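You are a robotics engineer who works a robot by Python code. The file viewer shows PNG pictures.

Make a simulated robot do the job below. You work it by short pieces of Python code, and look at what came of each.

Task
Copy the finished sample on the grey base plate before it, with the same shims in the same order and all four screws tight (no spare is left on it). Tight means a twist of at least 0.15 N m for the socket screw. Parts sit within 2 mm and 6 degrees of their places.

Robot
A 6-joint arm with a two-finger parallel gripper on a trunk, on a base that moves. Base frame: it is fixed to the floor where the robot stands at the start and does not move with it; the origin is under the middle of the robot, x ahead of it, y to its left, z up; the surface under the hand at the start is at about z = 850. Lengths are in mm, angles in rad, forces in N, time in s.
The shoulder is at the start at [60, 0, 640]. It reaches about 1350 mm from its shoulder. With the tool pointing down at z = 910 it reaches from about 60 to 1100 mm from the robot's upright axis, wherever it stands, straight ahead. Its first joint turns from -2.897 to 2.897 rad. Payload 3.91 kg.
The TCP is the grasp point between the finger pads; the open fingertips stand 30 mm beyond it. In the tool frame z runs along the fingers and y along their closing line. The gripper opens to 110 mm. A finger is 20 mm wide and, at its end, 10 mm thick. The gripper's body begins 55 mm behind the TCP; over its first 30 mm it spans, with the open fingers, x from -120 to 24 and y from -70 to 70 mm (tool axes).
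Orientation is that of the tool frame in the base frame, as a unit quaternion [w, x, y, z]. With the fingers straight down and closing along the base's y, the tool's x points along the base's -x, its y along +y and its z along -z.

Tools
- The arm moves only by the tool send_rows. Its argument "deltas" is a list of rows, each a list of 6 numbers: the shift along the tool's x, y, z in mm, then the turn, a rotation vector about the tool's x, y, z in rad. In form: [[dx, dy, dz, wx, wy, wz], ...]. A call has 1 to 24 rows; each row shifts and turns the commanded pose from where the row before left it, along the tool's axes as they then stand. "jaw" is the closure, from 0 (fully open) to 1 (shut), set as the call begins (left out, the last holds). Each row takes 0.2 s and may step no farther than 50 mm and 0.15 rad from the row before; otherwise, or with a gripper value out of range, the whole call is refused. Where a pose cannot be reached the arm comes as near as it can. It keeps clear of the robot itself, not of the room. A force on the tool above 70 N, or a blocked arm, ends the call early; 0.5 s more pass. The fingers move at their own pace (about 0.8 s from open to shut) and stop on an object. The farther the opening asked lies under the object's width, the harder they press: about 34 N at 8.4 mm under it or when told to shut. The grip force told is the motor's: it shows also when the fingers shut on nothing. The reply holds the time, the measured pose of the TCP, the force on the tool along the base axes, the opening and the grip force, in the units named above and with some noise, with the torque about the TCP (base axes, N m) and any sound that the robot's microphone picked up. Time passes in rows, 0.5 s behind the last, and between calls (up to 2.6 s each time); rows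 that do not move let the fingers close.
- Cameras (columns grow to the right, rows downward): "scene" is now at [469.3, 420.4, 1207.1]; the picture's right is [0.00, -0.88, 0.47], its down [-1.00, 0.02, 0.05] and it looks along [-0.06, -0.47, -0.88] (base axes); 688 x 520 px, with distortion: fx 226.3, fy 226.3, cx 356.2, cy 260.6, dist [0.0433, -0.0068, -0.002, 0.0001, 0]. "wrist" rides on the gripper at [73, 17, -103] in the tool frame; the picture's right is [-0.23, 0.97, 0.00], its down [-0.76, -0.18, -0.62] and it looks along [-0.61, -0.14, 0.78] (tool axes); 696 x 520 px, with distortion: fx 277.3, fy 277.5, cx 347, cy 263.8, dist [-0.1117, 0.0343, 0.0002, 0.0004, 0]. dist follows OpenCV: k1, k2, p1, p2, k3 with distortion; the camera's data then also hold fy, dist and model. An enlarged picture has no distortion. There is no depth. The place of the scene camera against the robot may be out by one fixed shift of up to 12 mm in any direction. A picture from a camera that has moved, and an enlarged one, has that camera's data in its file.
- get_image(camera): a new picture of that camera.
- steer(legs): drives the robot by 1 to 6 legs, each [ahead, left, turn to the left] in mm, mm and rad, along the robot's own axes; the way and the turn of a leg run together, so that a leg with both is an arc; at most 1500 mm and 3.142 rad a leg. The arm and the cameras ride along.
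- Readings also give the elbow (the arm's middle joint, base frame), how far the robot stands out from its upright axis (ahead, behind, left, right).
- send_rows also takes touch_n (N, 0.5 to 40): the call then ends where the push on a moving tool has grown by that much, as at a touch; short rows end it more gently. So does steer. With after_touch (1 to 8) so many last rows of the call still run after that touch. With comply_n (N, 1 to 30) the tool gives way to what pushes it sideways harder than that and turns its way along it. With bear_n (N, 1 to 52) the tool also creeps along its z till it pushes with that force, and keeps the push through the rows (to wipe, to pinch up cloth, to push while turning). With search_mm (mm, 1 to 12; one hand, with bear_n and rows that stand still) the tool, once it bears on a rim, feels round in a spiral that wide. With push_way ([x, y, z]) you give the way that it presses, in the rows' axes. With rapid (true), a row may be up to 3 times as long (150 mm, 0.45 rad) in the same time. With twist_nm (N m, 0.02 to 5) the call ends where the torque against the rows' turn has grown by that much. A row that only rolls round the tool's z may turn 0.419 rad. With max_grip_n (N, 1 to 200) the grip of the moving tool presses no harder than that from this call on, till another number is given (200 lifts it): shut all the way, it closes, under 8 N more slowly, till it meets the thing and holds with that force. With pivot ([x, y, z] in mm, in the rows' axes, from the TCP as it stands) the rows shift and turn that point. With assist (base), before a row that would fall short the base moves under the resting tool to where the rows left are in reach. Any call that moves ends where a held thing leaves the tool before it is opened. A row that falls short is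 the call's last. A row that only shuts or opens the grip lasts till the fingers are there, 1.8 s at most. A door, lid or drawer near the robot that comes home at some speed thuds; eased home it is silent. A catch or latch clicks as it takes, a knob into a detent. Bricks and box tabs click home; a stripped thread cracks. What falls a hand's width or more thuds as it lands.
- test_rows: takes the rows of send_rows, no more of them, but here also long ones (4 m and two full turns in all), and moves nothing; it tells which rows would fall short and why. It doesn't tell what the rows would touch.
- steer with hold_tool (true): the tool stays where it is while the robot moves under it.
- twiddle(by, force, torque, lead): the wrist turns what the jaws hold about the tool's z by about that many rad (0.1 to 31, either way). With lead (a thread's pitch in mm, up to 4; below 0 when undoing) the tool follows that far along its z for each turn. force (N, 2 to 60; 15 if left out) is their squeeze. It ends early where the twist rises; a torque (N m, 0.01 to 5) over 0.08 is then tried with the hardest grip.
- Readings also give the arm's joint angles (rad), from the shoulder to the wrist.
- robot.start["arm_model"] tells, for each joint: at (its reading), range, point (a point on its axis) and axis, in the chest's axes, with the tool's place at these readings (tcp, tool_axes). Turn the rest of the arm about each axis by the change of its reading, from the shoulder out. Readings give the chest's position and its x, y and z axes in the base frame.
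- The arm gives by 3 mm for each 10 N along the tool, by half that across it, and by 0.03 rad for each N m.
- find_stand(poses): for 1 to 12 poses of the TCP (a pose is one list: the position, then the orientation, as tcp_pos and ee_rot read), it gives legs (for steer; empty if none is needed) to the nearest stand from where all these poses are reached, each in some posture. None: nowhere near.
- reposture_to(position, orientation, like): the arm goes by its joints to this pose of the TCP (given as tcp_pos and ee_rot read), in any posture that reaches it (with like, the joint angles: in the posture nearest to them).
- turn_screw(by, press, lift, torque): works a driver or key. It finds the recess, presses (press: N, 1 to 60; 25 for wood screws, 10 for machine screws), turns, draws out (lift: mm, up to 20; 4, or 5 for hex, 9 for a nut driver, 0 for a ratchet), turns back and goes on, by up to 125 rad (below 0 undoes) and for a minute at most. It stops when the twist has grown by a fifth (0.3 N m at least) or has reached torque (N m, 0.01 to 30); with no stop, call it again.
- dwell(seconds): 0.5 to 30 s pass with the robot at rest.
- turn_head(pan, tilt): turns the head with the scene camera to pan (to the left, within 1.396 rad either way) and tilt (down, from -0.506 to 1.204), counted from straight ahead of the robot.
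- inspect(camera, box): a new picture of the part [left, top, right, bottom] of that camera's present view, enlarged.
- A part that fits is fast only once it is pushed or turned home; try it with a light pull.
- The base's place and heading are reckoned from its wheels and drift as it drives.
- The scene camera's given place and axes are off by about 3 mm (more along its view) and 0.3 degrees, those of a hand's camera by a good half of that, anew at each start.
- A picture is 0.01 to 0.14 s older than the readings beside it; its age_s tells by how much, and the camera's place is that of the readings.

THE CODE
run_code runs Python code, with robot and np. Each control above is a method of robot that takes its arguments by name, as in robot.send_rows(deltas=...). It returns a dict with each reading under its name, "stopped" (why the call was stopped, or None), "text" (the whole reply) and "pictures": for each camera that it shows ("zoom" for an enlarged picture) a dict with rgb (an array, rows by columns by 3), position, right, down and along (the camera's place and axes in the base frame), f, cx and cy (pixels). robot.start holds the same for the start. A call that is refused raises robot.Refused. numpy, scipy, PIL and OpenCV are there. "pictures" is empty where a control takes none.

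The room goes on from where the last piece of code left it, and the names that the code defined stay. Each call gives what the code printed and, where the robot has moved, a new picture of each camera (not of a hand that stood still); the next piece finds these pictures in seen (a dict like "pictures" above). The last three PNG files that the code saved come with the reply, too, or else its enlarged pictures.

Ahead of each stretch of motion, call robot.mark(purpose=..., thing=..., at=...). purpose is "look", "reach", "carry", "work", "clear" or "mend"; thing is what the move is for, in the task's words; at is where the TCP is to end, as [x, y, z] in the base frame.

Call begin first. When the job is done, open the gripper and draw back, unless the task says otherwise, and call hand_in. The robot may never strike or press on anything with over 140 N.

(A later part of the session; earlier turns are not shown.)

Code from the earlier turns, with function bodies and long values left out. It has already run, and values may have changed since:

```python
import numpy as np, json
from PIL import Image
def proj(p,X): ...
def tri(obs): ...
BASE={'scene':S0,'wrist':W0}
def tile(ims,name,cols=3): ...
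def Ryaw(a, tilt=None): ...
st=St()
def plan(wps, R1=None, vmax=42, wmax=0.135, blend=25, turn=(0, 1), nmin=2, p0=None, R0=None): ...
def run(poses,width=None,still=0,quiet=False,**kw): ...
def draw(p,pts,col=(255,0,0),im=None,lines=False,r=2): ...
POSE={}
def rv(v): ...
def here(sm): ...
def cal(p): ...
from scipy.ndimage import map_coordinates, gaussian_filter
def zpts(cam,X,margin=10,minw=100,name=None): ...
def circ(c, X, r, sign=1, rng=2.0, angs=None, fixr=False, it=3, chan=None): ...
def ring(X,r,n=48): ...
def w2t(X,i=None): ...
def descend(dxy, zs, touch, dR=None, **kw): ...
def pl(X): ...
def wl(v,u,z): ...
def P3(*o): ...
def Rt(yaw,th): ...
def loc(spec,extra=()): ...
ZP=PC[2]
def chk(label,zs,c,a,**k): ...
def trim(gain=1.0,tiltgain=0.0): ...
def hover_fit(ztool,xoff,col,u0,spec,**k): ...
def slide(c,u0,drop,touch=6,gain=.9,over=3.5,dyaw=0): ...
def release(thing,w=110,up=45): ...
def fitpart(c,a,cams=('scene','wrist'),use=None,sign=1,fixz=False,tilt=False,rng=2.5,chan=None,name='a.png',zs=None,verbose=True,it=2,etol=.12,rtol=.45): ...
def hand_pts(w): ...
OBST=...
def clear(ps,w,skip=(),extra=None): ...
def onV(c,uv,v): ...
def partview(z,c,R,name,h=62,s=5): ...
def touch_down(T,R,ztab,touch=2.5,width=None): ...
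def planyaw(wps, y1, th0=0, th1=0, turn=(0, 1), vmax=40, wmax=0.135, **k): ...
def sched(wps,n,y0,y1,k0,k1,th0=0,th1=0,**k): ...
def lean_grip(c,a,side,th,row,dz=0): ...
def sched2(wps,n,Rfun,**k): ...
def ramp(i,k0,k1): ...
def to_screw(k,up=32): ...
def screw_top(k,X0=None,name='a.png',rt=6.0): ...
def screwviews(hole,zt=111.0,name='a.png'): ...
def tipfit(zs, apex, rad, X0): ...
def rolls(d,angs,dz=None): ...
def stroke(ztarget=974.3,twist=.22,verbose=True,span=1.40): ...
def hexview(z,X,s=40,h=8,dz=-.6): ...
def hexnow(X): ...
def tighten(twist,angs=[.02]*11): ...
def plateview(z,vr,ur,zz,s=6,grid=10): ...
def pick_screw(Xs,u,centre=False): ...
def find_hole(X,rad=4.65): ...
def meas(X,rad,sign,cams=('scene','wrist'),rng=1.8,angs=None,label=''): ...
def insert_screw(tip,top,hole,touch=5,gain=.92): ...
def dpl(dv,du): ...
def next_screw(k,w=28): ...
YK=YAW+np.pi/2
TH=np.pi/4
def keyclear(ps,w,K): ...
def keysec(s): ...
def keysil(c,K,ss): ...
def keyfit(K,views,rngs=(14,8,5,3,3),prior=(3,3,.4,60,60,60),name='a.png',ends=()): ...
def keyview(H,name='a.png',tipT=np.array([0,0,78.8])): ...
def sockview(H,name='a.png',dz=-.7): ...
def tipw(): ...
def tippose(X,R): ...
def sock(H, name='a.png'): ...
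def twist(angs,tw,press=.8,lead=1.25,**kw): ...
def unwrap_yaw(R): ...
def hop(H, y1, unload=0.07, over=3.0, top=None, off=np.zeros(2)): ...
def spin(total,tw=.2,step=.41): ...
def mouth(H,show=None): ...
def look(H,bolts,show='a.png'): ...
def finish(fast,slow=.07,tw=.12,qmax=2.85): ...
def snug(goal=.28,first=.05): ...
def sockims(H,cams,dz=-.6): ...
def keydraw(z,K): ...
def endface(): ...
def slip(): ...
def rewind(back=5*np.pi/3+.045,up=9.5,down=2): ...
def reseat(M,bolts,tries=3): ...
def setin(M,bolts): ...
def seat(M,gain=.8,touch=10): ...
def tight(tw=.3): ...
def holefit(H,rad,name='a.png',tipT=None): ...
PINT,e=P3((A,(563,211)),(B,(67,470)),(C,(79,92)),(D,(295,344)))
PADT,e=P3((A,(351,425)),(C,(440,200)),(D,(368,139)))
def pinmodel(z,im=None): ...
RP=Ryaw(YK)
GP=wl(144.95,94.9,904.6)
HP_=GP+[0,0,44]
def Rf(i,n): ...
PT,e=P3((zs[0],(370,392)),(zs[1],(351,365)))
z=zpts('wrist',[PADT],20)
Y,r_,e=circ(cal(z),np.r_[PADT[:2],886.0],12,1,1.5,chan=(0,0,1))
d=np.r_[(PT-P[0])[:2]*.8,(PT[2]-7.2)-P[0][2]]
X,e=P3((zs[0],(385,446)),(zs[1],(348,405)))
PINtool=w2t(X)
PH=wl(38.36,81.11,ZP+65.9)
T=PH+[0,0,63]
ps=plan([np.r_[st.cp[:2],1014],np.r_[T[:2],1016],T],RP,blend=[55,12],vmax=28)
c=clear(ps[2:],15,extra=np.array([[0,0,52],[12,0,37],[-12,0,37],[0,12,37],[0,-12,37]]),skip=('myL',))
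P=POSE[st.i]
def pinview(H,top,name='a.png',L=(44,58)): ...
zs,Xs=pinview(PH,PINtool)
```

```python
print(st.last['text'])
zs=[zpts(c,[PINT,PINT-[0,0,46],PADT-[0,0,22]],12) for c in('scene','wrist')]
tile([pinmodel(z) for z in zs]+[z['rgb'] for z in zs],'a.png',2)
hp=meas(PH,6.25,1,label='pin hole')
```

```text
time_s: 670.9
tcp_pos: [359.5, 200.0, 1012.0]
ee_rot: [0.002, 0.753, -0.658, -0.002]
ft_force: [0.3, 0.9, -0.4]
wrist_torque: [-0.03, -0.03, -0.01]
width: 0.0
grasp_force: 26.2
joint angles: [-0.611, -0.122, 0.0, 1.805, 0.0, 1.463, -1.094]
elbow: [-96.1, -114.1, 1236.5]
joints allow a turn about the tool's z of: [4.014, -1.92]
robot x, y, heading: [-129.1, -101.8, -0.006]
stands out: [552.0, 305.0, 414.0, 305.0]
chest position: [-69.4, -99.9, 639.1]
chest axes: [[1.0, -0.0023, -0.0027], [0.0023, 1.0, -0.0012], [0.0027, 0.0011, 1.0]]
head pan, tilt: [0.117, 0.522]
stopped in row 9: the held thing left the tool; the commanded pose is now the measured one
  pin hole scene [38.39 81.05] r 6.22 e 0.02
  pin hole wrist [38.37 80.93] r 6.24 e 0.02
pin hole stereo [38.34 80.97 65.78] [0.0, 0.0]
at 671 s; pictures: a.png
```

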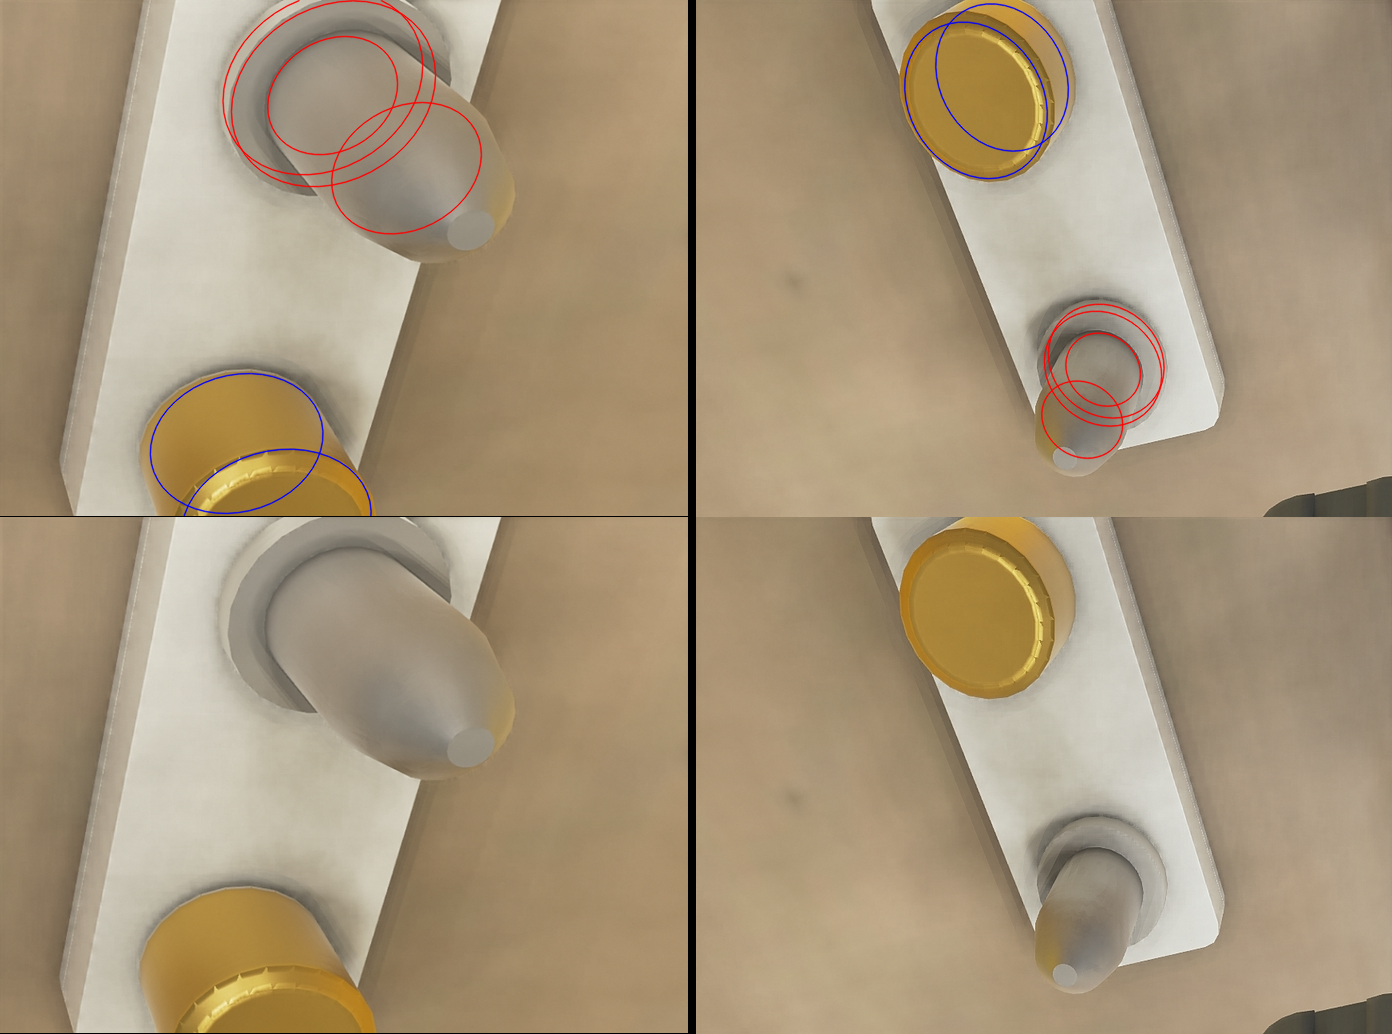

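```python
X,e=P3((zs[0],(470,230)),(zs[1],(368,458))); print(pl(X),X[2],e)
st.cp=st.p.copy(); st.cR=rv([-.001,.004,.001])@RP
robot.mark(purpose='mend',thing='locating pin',at=GP.tolist())
G=np.r_[PT[:2]-np.array([1.2,.9]),904.4]
ps=plan([np.r_[G[:2],975],G+[0,0,22]],RP,blend=30,vmax=28)
r=run(ps,width=32); here('s1'); loc([('wrist','bl'),('scene','bl')])
zs=[zpts(c,[PT,PT-[0,0,46]],25) for c in('scene','wrist')]
tile([draw(cal(z),ring(PT,2),lines=True) for z in zs],'a.png',2); print(w2t(PT))
```

```text
[145.28  94.82  35.9 ] 911.4094534918869 [0.01, 0.01]
t 672.5 p [410.8 210.2 927.4] err [ 0.48 -0.65  1.  ] rerr(mrad) [-2.64 -3.01 -0.04] F [0.6, 0.2, -1.0] T [0.0, 0.05, 0.0] w 32.0 g 0.0 stop None
    ["joints allow a turn about the tool's z of: [4.014, -1.745]"]
station 113 [411.   209.79 927.25] off cmd [ 0.68 -1.06  0.85] [-2.61 -1.85  0.19]
   wrist bl [-0.37  0.81] 2.96 0.02 
   scene bl [-0.07  1.21] 2.96 0.02 
located [411.56 208.69 927.72] vs readings [ 0.56 -1.1   0.47  0.05  0.16  0.22] off cmd [ 1.24 -2.16  1.32] [-2.57 -1.7   0.41] n 2 rms 0.88
[-3.09 -0.34 16.27]
at 672 s; pictures: scene, wrist, a.png
```

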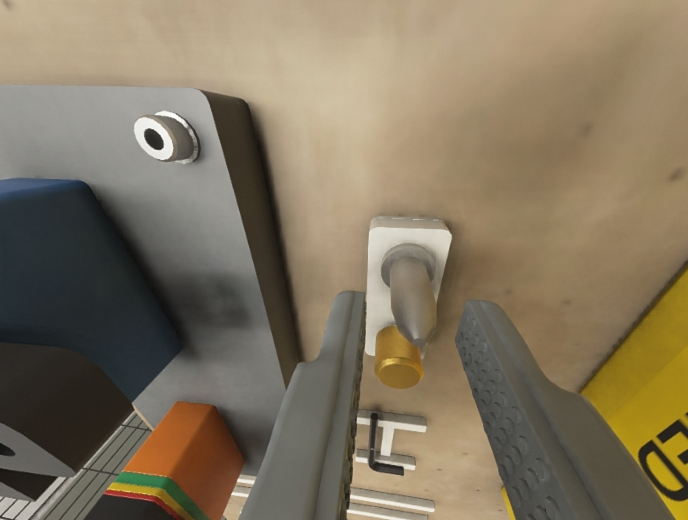

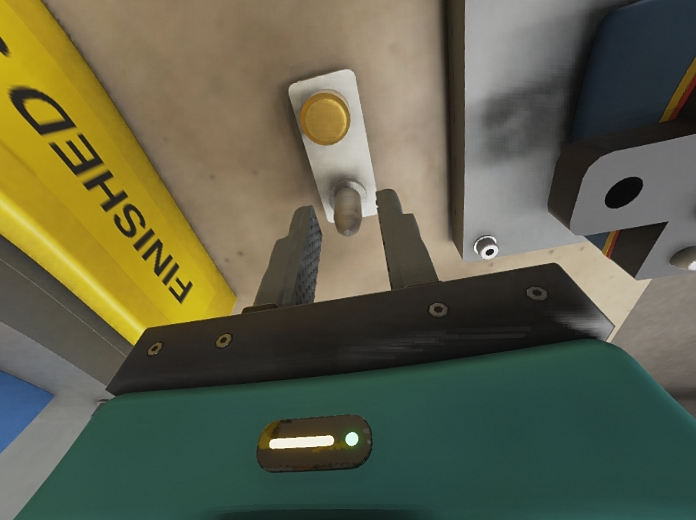

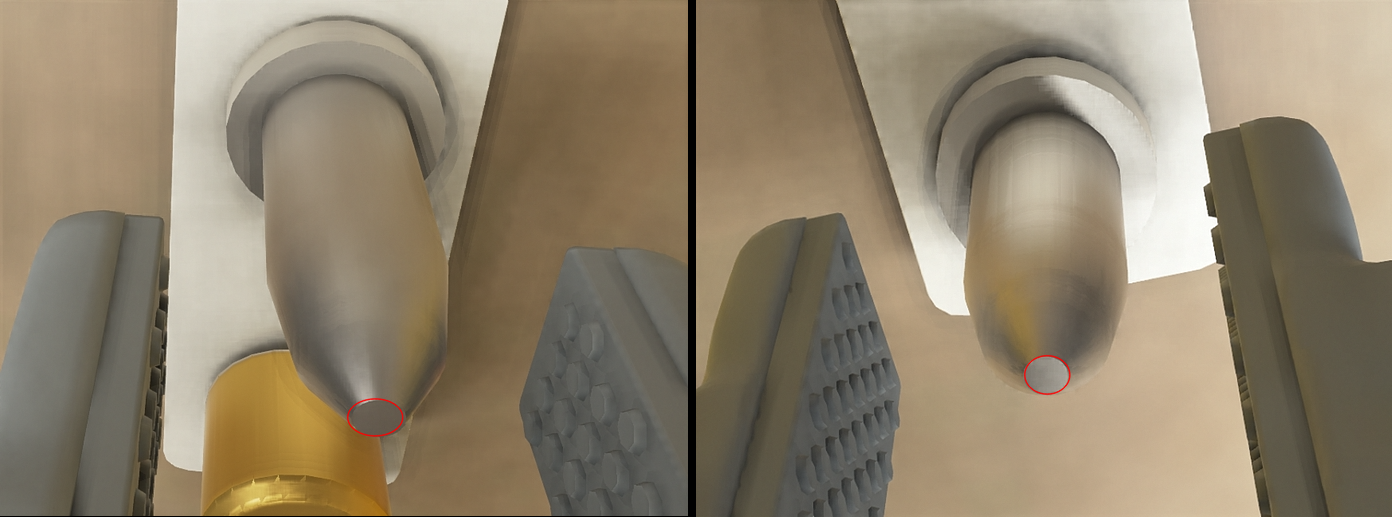

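```python
r=run(plan([st.cp+st.cR@np.array([-2.2,-.2,23.6])],None,vmax=10,nmin=4))
r=run([],width=0,still=2)
z0=st.cp.copy()
r=run([(z0+[0,0,d],st.cR) for d in (.7,1.5,2.5,3.5,4)],still=2,touch_n=10)
here('s1')
zs=[zpts(c,[PT,PT-[0,0,46]],25) for c in('scene','wrist')]
tile([draw(cal(z),ring(PT,2),lines=True) for z in zs],'a.png',2); print(w2t(PT))
```

```text
t 673.9 p [411.9 211.6 901.9] err [ 1.67 -1.46 -0.9 ] rerr(mrad) [ 0.37 -5.65 -0.04] F [-0.7, -0.3, 0.3] T [-0.03, 0.0, 0.01] w 32.0 g 0.0 stop None
    ["joints allow a turn about the tool's z of: [4.014, -1.745]"]
t 674.7 p [412.  211.4 901.8] err [ 1.77 -1.66 -1.  ] rerr(mrad) [-2.64 -3.01 -0.04] F [0.0, -0.3, 0.4] T [0.0, -0.01, -0.03] w 14.7 g 34.0 stop None
    ['mean force: [0.08, 0.02, 0.51]', "joints allow a turn about the tool's z of: [4.014, -1.745]"]
t 676.3 p [410.2 211.6 906.8] err [-0.03 -1.46  0.  ] rerr(mrad) [-3.95 -4.51 -1.54] F [0.6, -0.8, -1.6] T [-0.06, -0.06, -0.03] w 14.7 g 33.9 stop None
    ['mean force: [0.67, -1.16, -0.97]', "joints allow a turn about the tool's z of: [4.014, -1.745]"]
station 114 [411.1  212.17 907.49] off cmd [ 0.87 -0.89  0.69] [-4.35 -3.15 -0.77]
[ 0.49 -0.37 -3.96]
at 676 s; pictures: scene, wrist, a.png
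```

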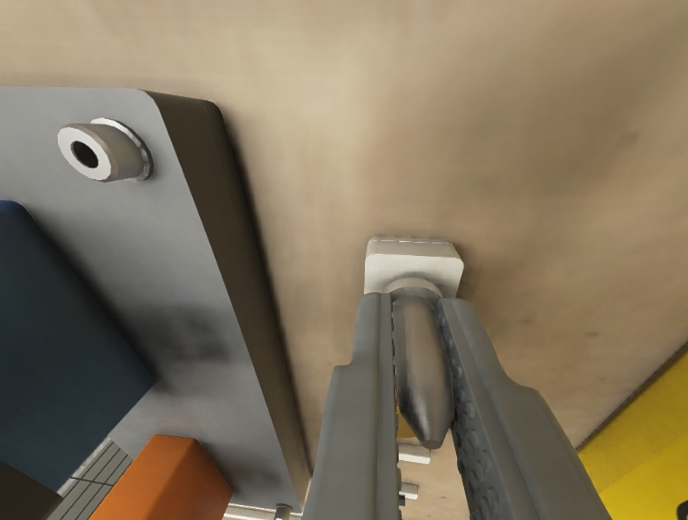

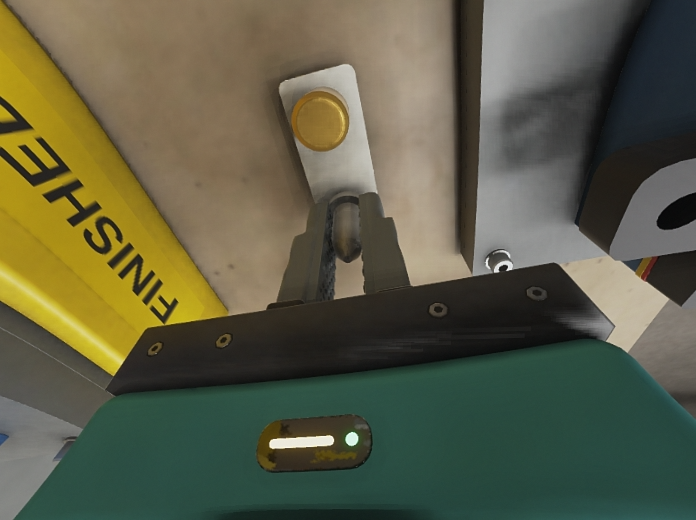

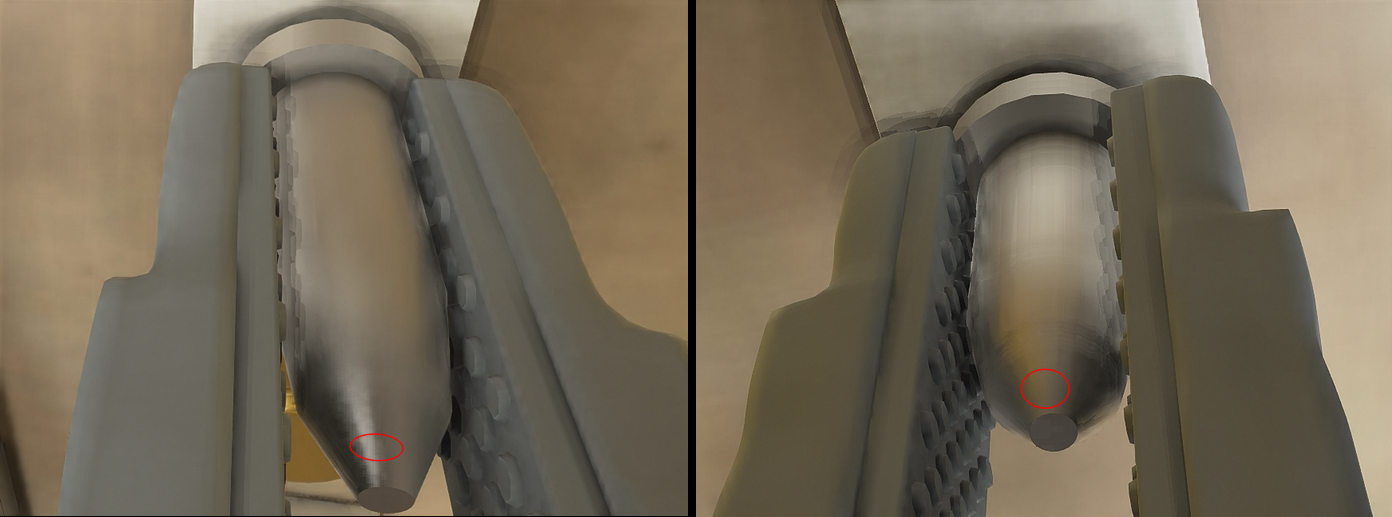

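```python
X,e=P3((zs[0],(386,499)),(zs[1],(358,432))); PINtool=w2t(X); print('tip in tool',PINtool,e)
z0=st.cp.copy()
r=run([(z0+np.r_[.1,-.2,d],st.cR) for d in (1.5,3.5,6,8.5,11,14,17)],touch_n=8)
here('s1'); P=POSE[st.i]; Xt=P[0]+P[1]@PINtool
zs=[zpts(c,[Xt,Xt-[0,0,60]],25) for c in('scene','wrist')]
tile([draw(cal(z),ring(Xt,2),lines=True) for z in zs],'a.png',2)
```

```text
tip in tool [-1.13 -0.07 -8.06] [0.13, 0.13]
t 678.1 p [410.2 212.7 925.7] err [-0.13 -0.16  1.9 ] rerr(mrad) [-2.64 -3.01 -0.04] F [0.1, 0.1, -0.1] T [0.02, 0.0, 0.01] w 14.7 g 34.1 stop None
    ["joints allow a turn about the tool's z of: [4.014, -1.745]"]
station 115 [411.02 212.43 925.25] off cmd [ 0.7  -0.43  1.45] [-3.2  -1.68  0.17]
at 678 s; pictures: scene, wrist, a.png
```

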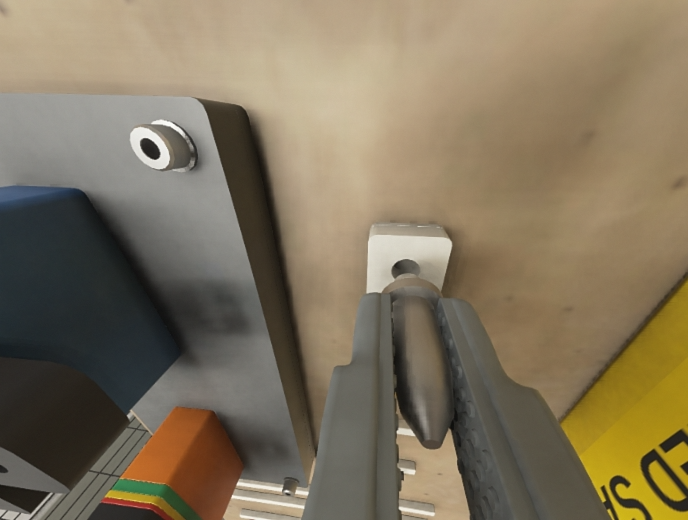

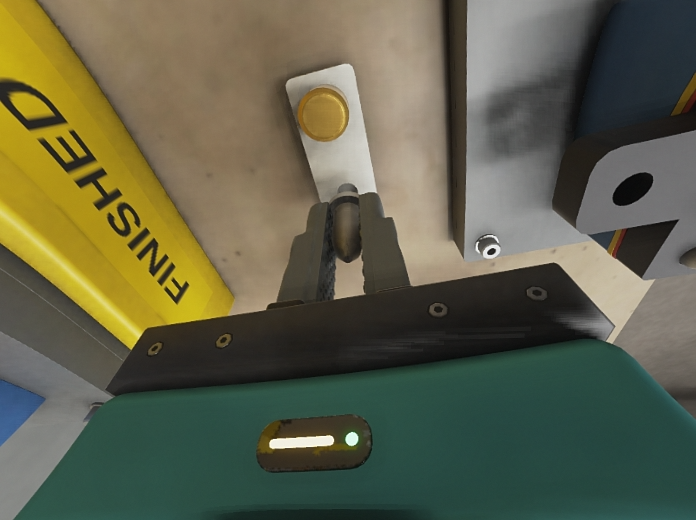

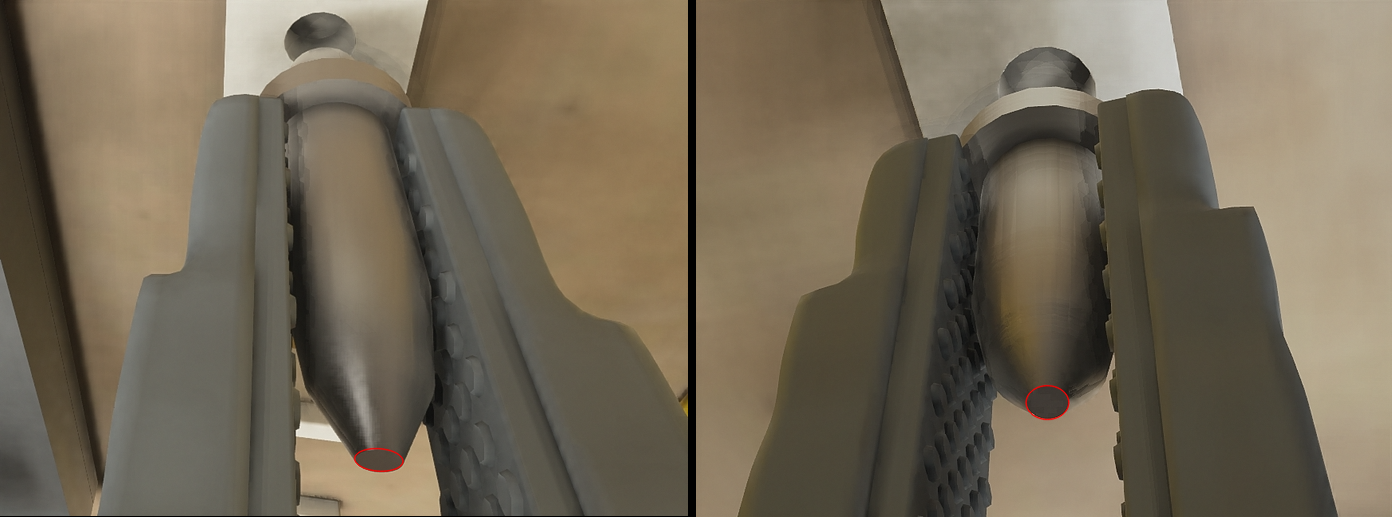

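```python
PH=wl(38.35,81.03,ZP+65.85); T=PH+[0,0,59]-RP@np.r_[PINtool[:2],0]-np.array([.6,0,0])
robot.mark(purpose='carry',thing='locating pin',at=(PH+[0,0,36]).tolist())
ps=plan([np.r_[st.cp[:2]+dpl(-8,0),1010],np.r_[T[:2],1012],T],RP,blend=[45,10],vmax=22)
print([pl(p).round() for p,_ in ps])
r=run(ps); here('s1'); loc([('wrist','bl'),('scene','bl'),('scene','fl'),('wrist','br'),('wrist','fr')])
zs,Xs=pinview(PH,PINtool)
```

```text
[array([144.,  96.,  54.]), array([142.,  96.,  68.]), array([140.,  96.,  88.]), array([136.,  96., 108.]), array([125.,  94., 124.]), array([108.,  92., 133.]), array([ 88.,  88., 135.]), array([ 69.,  85., 136.]), array([ 49.,  82., 136.]), array([ 38.,  80., 131.]), array([ 38.,  80., 125.])]
t 681.0 p [ 307.4  181.6 1000.5] err [ 0.43 -1.11  0.14] rerr(mrad) [-2.64 -3.01 -0.04] F [-0.1, 0.5, -0.9] T [0.02, 0.0, 0.01] w 14.7 g 34.5 stop None
    ["joints allow a turn about the tool's z of: [4.014, -1.92]"]
station 116 [ 308.11  181.4  1000.48] off cmd [ 1.14 -1.31  0.12] [-2.96 -1.26 -0.68]
   wrist bl [-5.35 -5.6 ] 2.62 0.16 REJ
   scene bl [-0.07  0.48] 2.98 0.02 
   scene fl [-0.05  0.44] 2.97 0.02 
located [ 308.15  180.93 1000.49] vs readings [ 0.04 -0.47  0.02 -0.03  0.01 -0.42] off cmd [ 1.18 -1.78  0.13] [-2.99 -1.25 -1.1 ] n 2 rms 0.02
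shank end - hole [ 0.38 -2.    9.19]
at 681 s; pictures: scene, wrist, a.png
```

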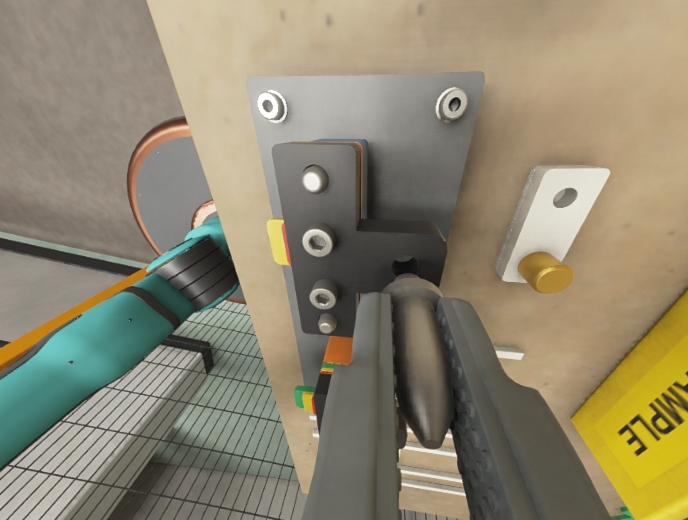

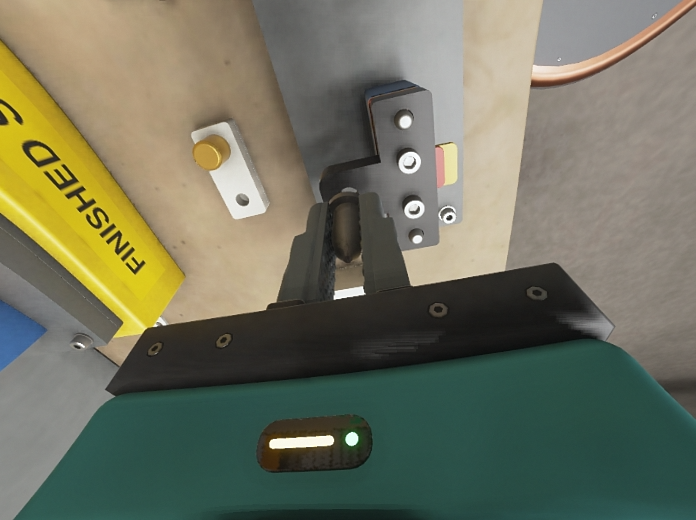

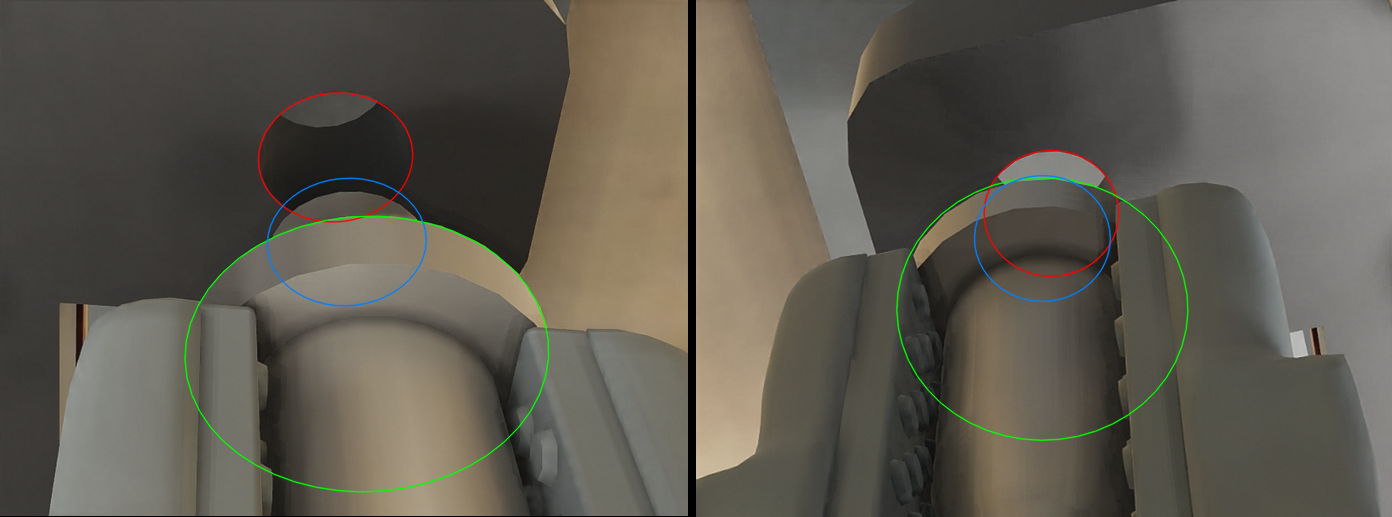

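```python
d=(PH-Xs)[:2]*.7
r=run([(st.cp+np.r_[d*.6,-1.5],st.cR),(st.cp+np.r_[d,-4.5],st.cR),(st.cp+np.r_[d,-6.5],st.cR)])
here('s1'); loc([('scene','bl'),('scene','fl')])
zs,Xs=pinview(PH,PINtool)
for u in (95,65): print(pl(mouth(wl(0,u,ZP+73.85))[0]))
```

```text
t 682.0 p [307.2 182.9 995.1] err [ 0.68 -1.16  1.24] rerr(mrad) [-2.64 -3.01 -0.04] F [-0.6, -0.8, -0.2] T [0.0, 0.0, 0.0] w 14.7 g 33.6 stop None
    ["joints allow a turn about the tool's z of: [4.014, -1.92]"]
station 117 [307.   183.33 994.48] off cmd [ 0.49 -0.72  0.62] [-3.07 -1.26  0.33]
   scene bl [-0.37  0.77] 2.97 0.02 
   scene fl [-0.26  0.66] 2.97 0.02 
located [307.26 182.57 994.62] vs readings [ 0.26 -0.76  0.14 -0.03  0.02 -1.2 ] off cmd [ 0.74 -1.48  0.76] [-3.1  -1.24 -0.87] n 2 rms 0.05
shank end - hole [-0.28 -0.25  3.31]
[ 0.02 94.91 73.82]
[-0.04 65.01 74.01]
at 682 s; pictures: scene, wrist, a.png
```

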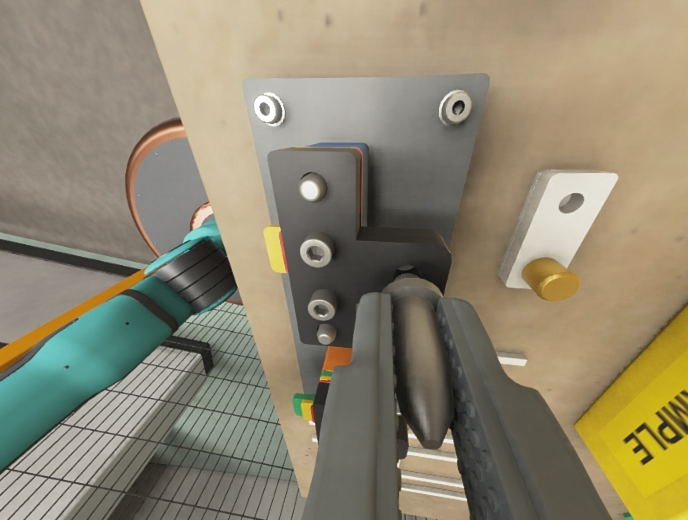

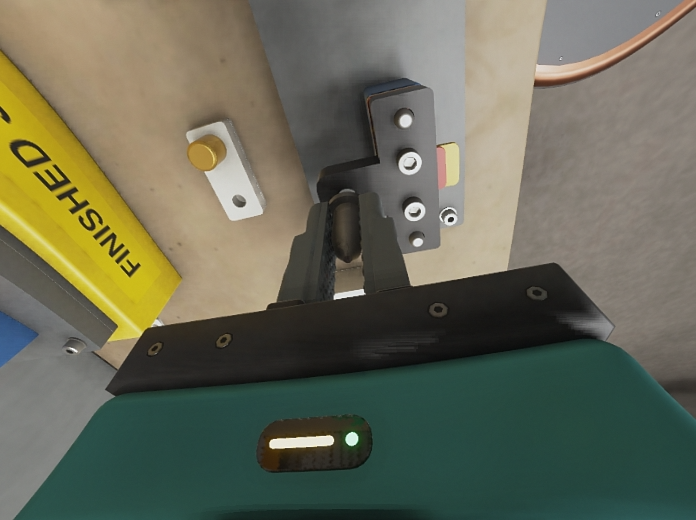

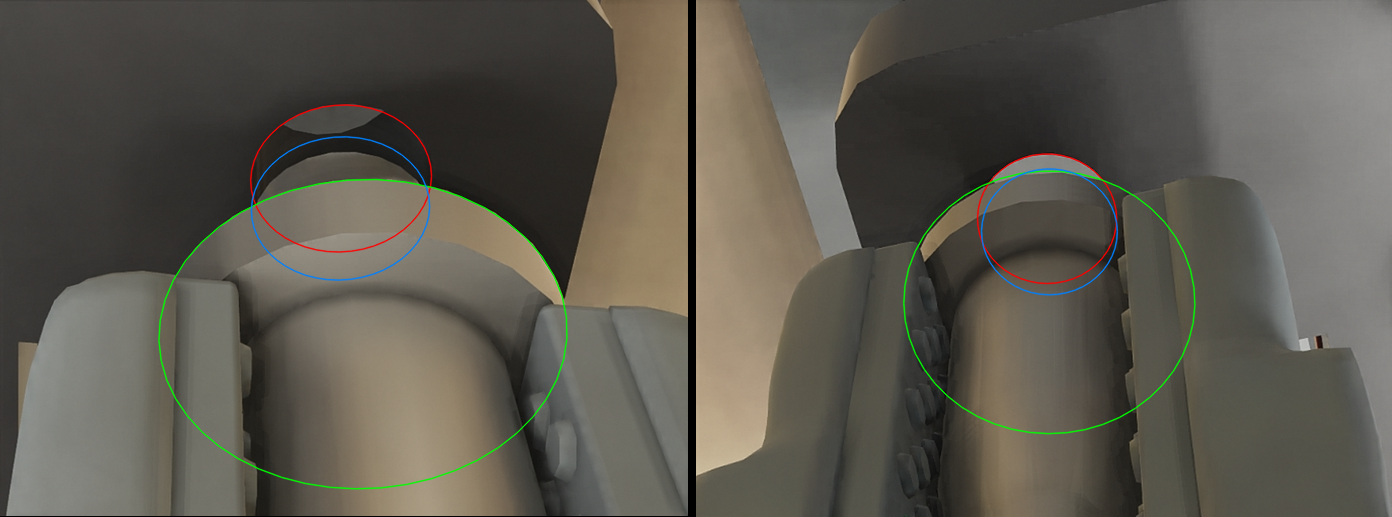

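```python
zc=POSE[st.i][0][2]; zr=st.p[2]
r=descend(dpl(.2,.2),[1,2.5,4,5.5,7,9,11,13,15,16.5,18,19.5,21,22.5],8)
here('s1'); loc([('scene','bl'),('scene','fl')]); print('went',zr-st.p[2])
zs,Xs=pinview(PH,PINtool); print('flange over bracket',(POSE[st.i][0]+POSE[st.i][1]@(PINtool+[0,0,44]))[2]-PH[2])
```

```text
t 685.3 p [306.8 184.3 977.7] err [0.11 0.02 6.34] rerr(mrad) [-2.64 -3.01 -0.04] F [0.3, -0.5, 1.2] T [-0.03, -0.02, 0.01] w 14.7 g 34.0 stop stopped in row 14: the force on the tool changed by as much as was asked; the commanded pose now lies on the row's line, as far along as the tool got
    ["joints allow a turn about the tool's z of: [4.014, -1.92]", "stopped in row 14: the force on the tool changed by as much as was asked; the commanded pose now lies on the row's line, as far along as the tool got"]
station 118 [307.27 183.91 977.38] off cmd [ 0.58 -0.37 -0.32] [-2.88 -1.28  0.1 ]
   scene bl [-0.29  1.23] 2.99 0.00 
   scene fl [-0.43  1.09] 2.98 0.01 
located [307.54 182.73 977.19] vs readings [ 0.26 -1.18 -0.19 -0.1  -0.03 -1.12] off cmd [ 0.85 -1.55 -0.51] [-2.98 -1.31 -1.02] n 2 rms 0.05
went 17.399999999999977
shank end - hole [  0.02  -0.13 -14.12]
flange over bracket -0.11825461341652499
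at 685 s; pictures: scene, wrist, a.png
```

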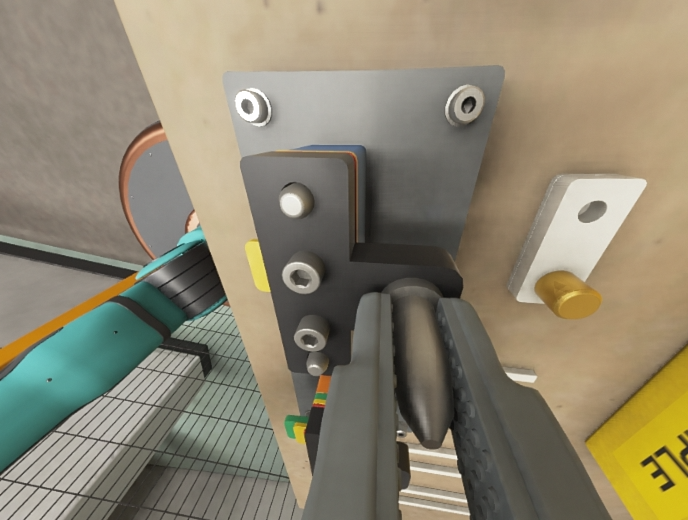

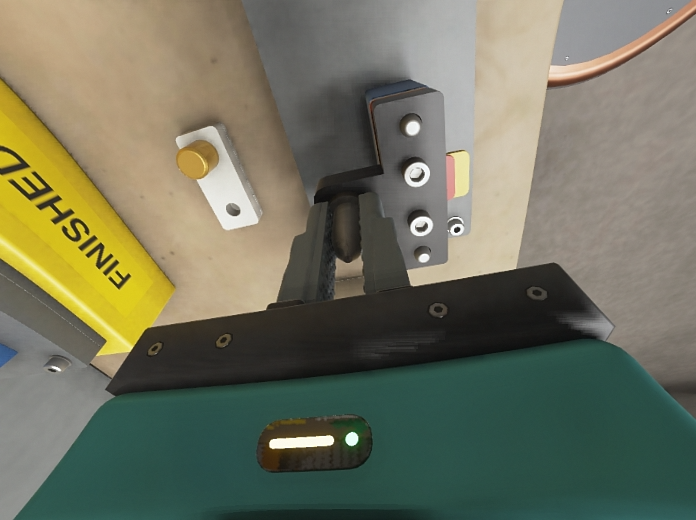

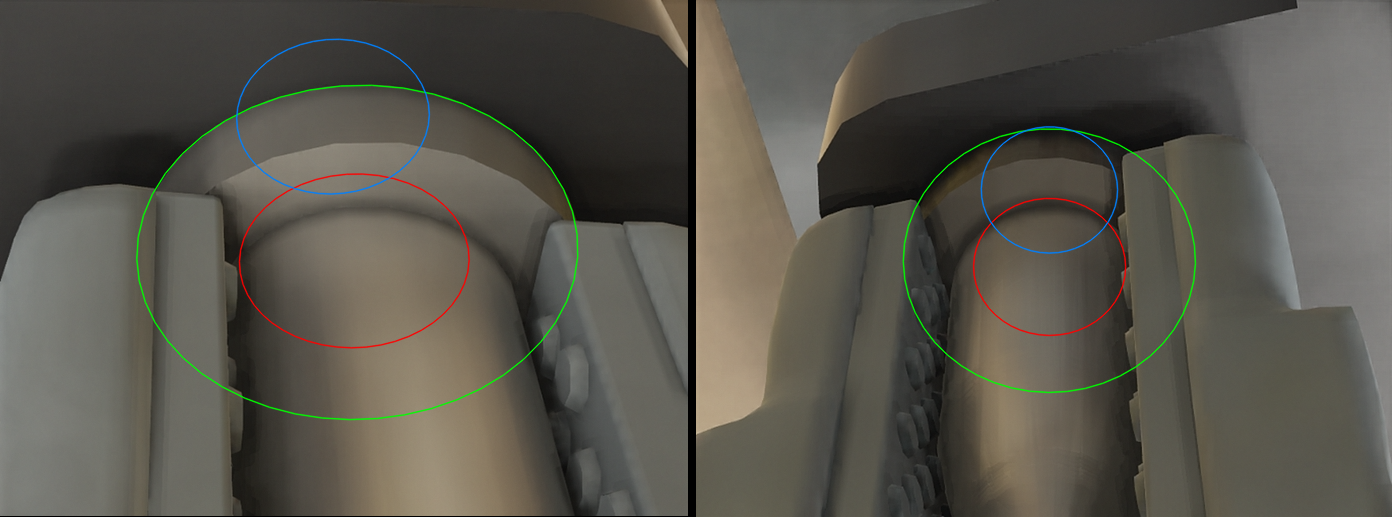

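```python
robot.mark(purpose='work',thing='locating pin',at=st.cp.tolist())
zs0=st.p[2]; p0=st.cp.copy()
r=run([(p0-[0,0,d],st.cR) for d in (1.5,3.5,5.5,7)],still=1)
r=run([(p0+[0,0,d],st.cR) for d in (-3,0,1.2,2.4)],still=2)
print(st.p[2]-zs0)
```

```text
t 686.4 p [306.8 183.9 977.6] err [ 0.11 -0.38  6.9 ] rerr(mrad) [-1.13 -4.32 -1.54] F [0.2, 3.2, 15.8] T [-0.01, 0.09, -0.02] w 14.7 g 34.3 stop None
    ["joints allow a turn about the tool's z of: [4.014, -1.92]"]
t 687.7 p [306.3 183.9 980.1] err [-0.39 -0.38  0.  ] rerr(mrad) [-2.63 -3.01 -1.54] F [-0.2, 0.3, -1.3] T [0.02, 0.04, 0.01] w 14.7 g 33.7 stop None
    ['mean force: [0.13, 0.29, -0.73]', "joints allow a turn about the tool's z of: [4.014, -1.92]"]
2.3999999999999773
at 688 s; pictures: scene, wrist
```

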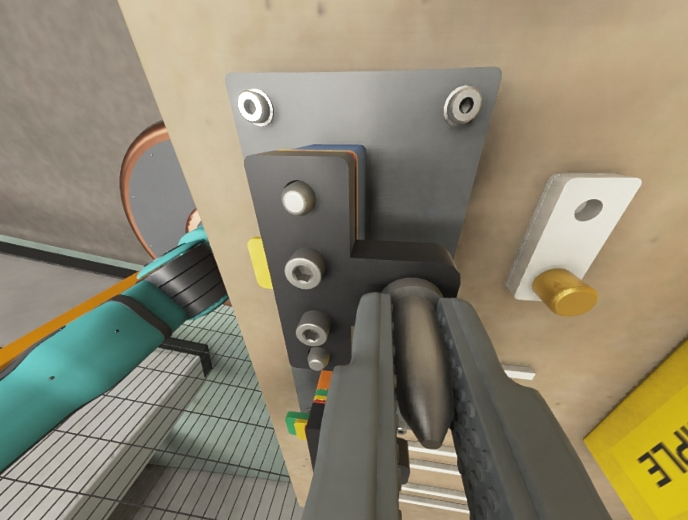

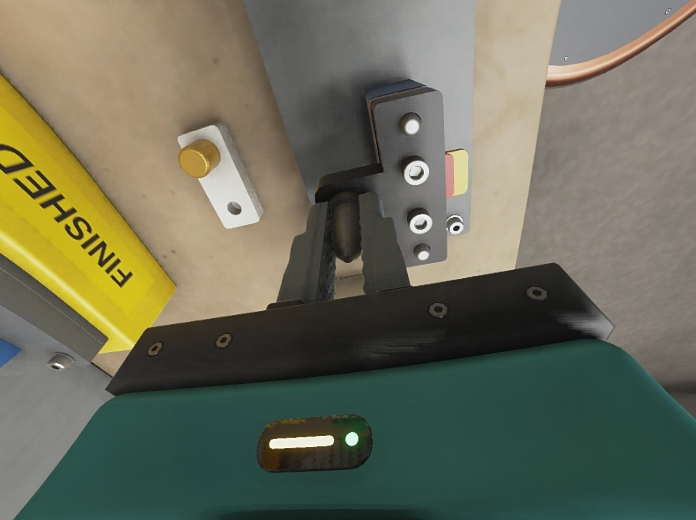

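```python
r=run([(p0+np.r_[dpl(.3,-.3),d],st.cR) for d in (1,-.3,-1.2)])
robot.mark(purpose='clear',thing='locating pin',at=(st.cp+[0,0,45]).tolist())
r=run([],width=36,still=1,quiet=True)
PD=wl(145.2,45.15,887.7); GD=np.r_[PD[:2],870.5+30.7]; HD=GD+[0,0,30]
OBST['pins']=(125,160,30,60,888); OBST['mypin']=(30,47,72,90,986)
robot.mark(purpose='reach',thing='brass pad',at=GD.tolist())
ps=plan([np.r_[st.cp[:2],1030],wl(105,56,1026),np.r_[HD[:2],975],HD],RP,blend=[10,35,25],vmax=28)
for p,R in ps: print(pl(p).round(),clear([(p,R)],40))
```

```text
t 688.6 p [306.9 182.2 977.1] err [-0.13 -1.82  0.6 ] rerr(mrad) [-2.64 -3.01 -0.04] F [-1.3, -0.9, 1.0] T [-0.01, 0.01, 0.04] w 14.7 g 34.0 stop None
    ["joints allow a turn about the tool's z of: [4.014, -1.92]"]
[ 38.  81. 108.] {'myL': 0, 'mypin': 11}
[ 38.  81. 126.] {'myL': 16, 'mypin': 11}
[ 39.  81. 151.] {'myL': 40, 'mypin': 15}
[ 62.  72. 153.] {'myL': 43, 'mypin': 13}
[ 85.  64. 151.] {'myL': 40, 'mypin': 13}
[107.  56. 142.] {'myL': 38, 'mypin': 31}
[125.  51. 125.] {'myL': 42, 'mypin': 43}
[139.  47. 105.] {'myL': 49, 'mypin': 53}
[145.  45.  81.] {'myL': 52, 'pins': 38, 'mypin': 46}
[145.  45.  63.] {'myL': 45, 'pins': 21, 'plate': 59, 'table': 59, 'mypin': 39}
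[145.  45.  56.] {'myL': 42, 'pins': 13, 'plate': 56, 'table': 52, 'mypin': 38}
at 689 s; pictures: scene, wrist
```

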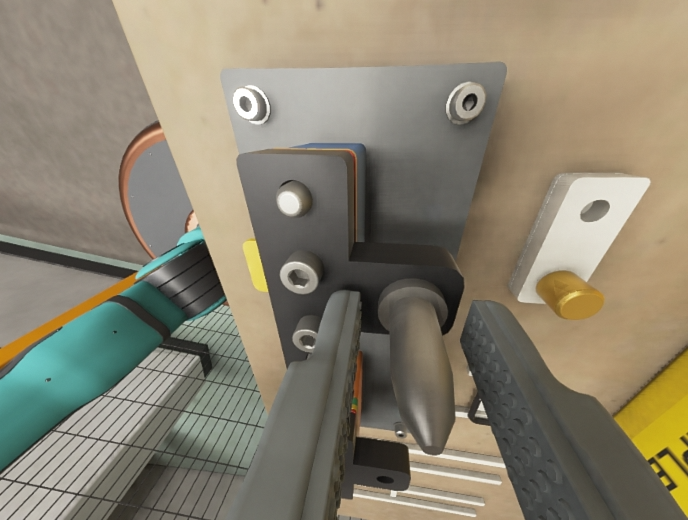

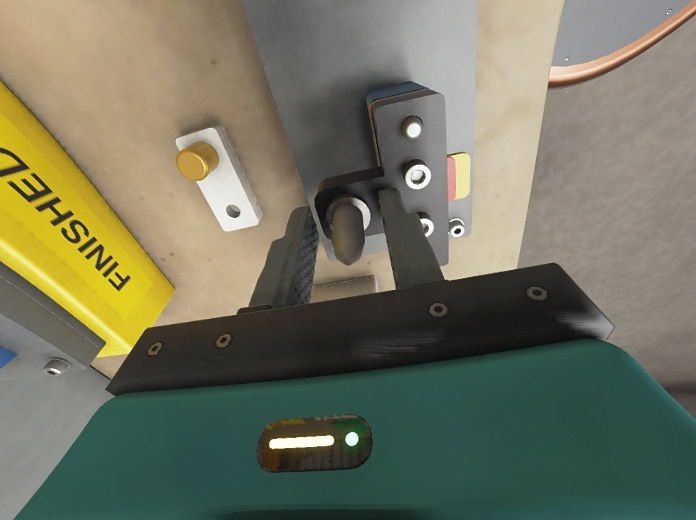

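```python
ps=plan([np.r_[st.cp[:2],1038],wl(105,56,1028),np.r_[HD[:2],975],HD],RP,blend=[14,35,25],vmax=26)
r=run(ps,width=40); here('s1'); loc([('wrist','bl'),('scene','bl'),('wrist','br')])
def padfit(X0,name='a.png'):
    X=np.array(X0,float); zs=[zpts(c,[X,X-[0,0,21]],30) for c in('scene','wrist')]
    A=np.linspace(0,2*np.pi,48,endpoint=False); Uu=np.stack([np.cos(A),np.sin(A),0*A],1)
    gs=[gaussian_filter(z['rgb'].astype(float).mean(2),1.2) for z in zs]
    def score(D):
        s=0
        for z,g in zip(zs,gs):
            c=cal(z); v=[]
            for r_ in(10.2,10.8):
                uv=proj(c,(D[:,None,:]+Uu[None]*r_).reshape(-1,3)); v.append(map_coordinates(g,[uv[:,1],uv[:,0]],order=1,mode='nearest').reshape(len(D),-1))
            s=s+np.minimum(abs(v[0]-v[1]),20).mean(1)
        return s
    for st_,n in((.3,4),(.1,3)):
        g=np.arange(-n,n+1)*st_; D=X+np.array(np.meshgrid(g,g,g)).reshape(3,-1).T; X=D[score(D).argmax()]
    ims=[]
    for z in zs:
        c=cal(z); im=draw(c,ring(X,10.5),lines=True); im=draw(c,ring(X-[0,0,1.5],12),im=im,lines=True,col=(0,0,255)); im=draw(c,ring(X-[0,0,20],12),im=im,lines=True,col=(0,255,0)); ims.append(im)
    tile(ims,name,2); print('pad top',pl(X)[:2],X[2],'tool',w2t(X)); return X
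PDm=padfit(PD)
```

```text
t 691.7 p [417.7 162.2 932.3] err [-0.42 -0.1   1.1 ] rerr(mrad) [-3.95 -4.51 -0.04] F [-0.1, 1.2, -1.0] T [0.03, 0.0, 0.0] w 39.6 g 0.0 stop None
    ["joints allow a turn about the tool's z of: [4.189, -1.745]"]
station 119 [418.64 161.5  932.15] off cmd [ 0.52 -0.8   0.95] [-2.92 -5.02 -0.61]
   wrist bl [ 4.24 -4.23] 2.67 0.18 REJ
numpy/_core/fromnumeric.py:3860: RuntimeWarning: Mean of empty slice.
  return _methods._mean(a, axis=axis, dtype=dtype,
numpy/_core/_methods.py:144: RuntimeWarning: invalid value encountered in scalar divide
  ret = ret.dtype.type(ret / rcount)
located [418.64 161.5  932.15] vs readings [0. 0. 0. 0. 0. 0.] off cmd [ 0.52 -0.8   0.95] [-2.92 -5.02 -0.61] n 0 rms nan
pad top [144.48  46.56] 888.8000000000001 tool [-2.42  1.33 43.33]
at 692 s; pictures: scene, wrist, a.png
```

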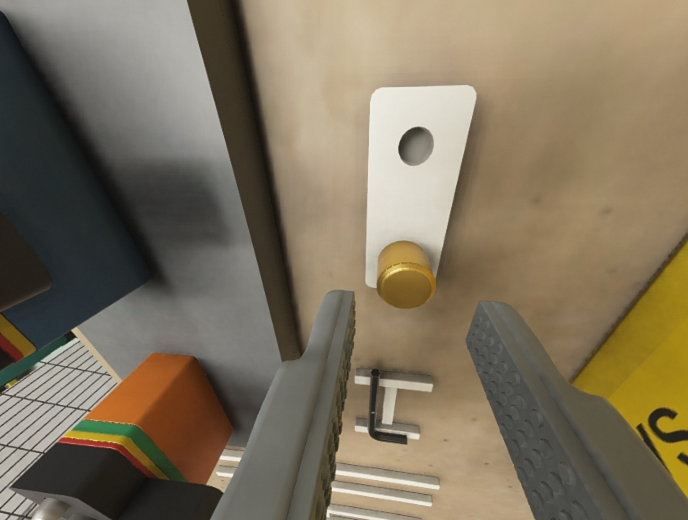

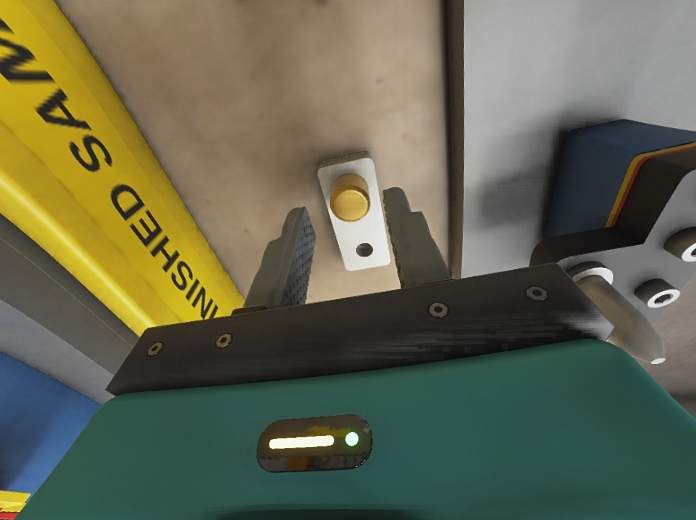

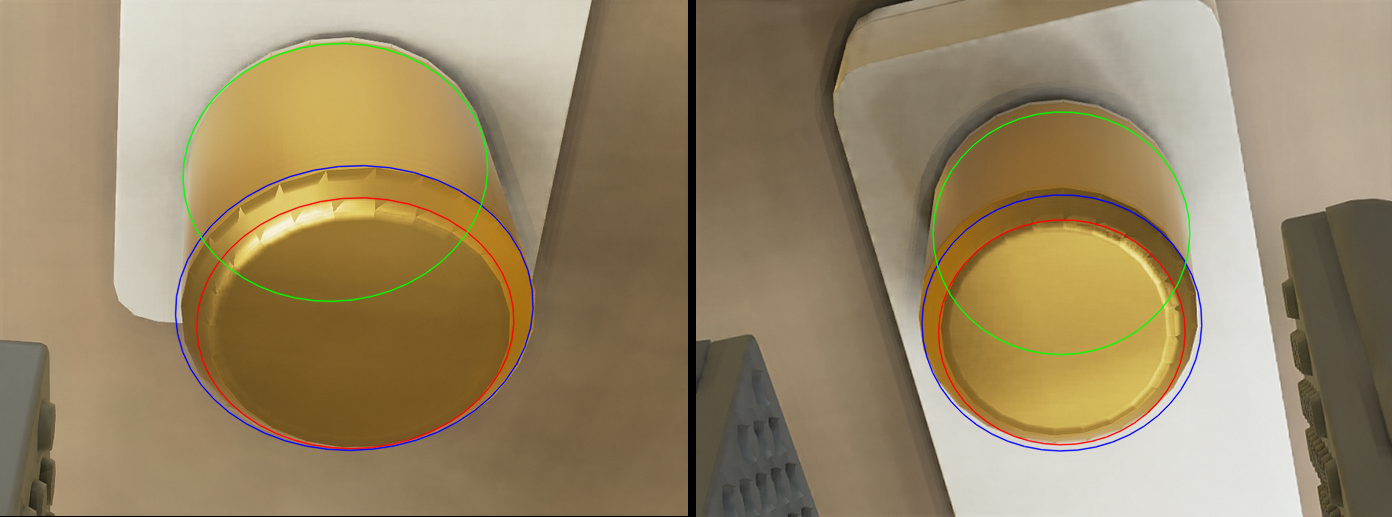

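```python
r=run(plan([st.cp+st.cR@np.array([-1.5,.85,30.5])],None,vmax=11,nmin=4))
r=run([],width=0,still=2); assert 20<r['width']<26
robot.mark(purpose='carry',thing='brass pad',at=wl(39.15,-80.15,ZP+66+34).tolist())
z0=st.cp.copy()
r=run([(z0+np.r_[0,0,d],st.cR) for d in (.7,1.8,3.5,5.5,8,11,14,17,20)],touch_n=8)
here('s1')
def padbase(Xt,name='a.png',hole=None):
    # lower rim of the pad, from the near arcs in both cameras
    P=POSE[st.i]; X=P[0]+P[1]@Xt; zs=[zpts(c,[X,X+[0,0,21]]+([] if hole is None else [hole]),34) for c in('scene','wrist')]
    for it in range(3):
        o=[]
        for z in zs:
            c=cal(z); cp_=np.array(c['position']); a0=np.arctan2(*(cp_-X)[1::-1])
            Y,r_,e=circ(c,X,11.95,0,1.5 if it==0 else .6,angs=a0+np.linspace(-.95,.95,40),fixr=True,chan=(1,0,-1) if it==0 else None); o.append((c,proj(c,Y)[0]))
        X,e=tri(o)
    ims=[]
    for z in zs:
        c=cal(z); im=draw(c,ring(X,12),lines=True,col=(0,255,0)); im=draw(c,ring(X-P[1][:,2]*18.7,12),im=im,lines=True,col=(0,0,255))
        if hole is not None: im=draw(c,ring(hole,6.25),im=im,lines=True)
        ims.append(im)
    tile(ims,name,2); print('pad base in tool',w2t(X),e); return w2t(X)
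PB=padbase(np.array([0,0,33.8]))
```

```text
t 692.9 p [417.2 162.7 901.2] err [ 0.12 -0.97  0.5 ] rerr(mrad) [-3.95 -4.51 -0.04] F [0.6, -1.0, -0.3] T [0.03, 0.0, 0.02] w 39.6 g 0.0 stop None
    ["joints allow a turn about the tool's z of: [4.189, -1.745]"]
t 693.6 p [417.2 162.4 901. ] err [ 0.12 -1.27  0.3 ] rerr(mrad) [-3.95 -4.51 -0.04] F [-0.2, 0.2, 0.2] T [0.02, 0.02, -0.01] w 22.6 g 33.7 stop None
    ['mean force: [-0.14, -0.07, 0.42]', "joints allow a turn about the tool's z of: [4.189, -1.745]"]
t 695.9 p [416.7 162.4 922.8] err [-0.38 -1.27  2.1 ] rerr(mrad) [-3.95 -4.51 -0.04] F [0.2, 0.9, -1.0] T [-0.02, 0.03, -0.02] w 22.6 g 34.3 stop None
    ["joints allow a turn about the tool's z of: [4.189, -1.745]"]
station 120 [417.47 162.08 921.17] off cmd [ 0.39 -1.59  0.47] [-3.52 -4.28 -0.03]
pad base in tool [-0.57  0.04 33.9 ] [0.07, 0.07]
at 696 s; pictures: scene, wrist, a.png
```

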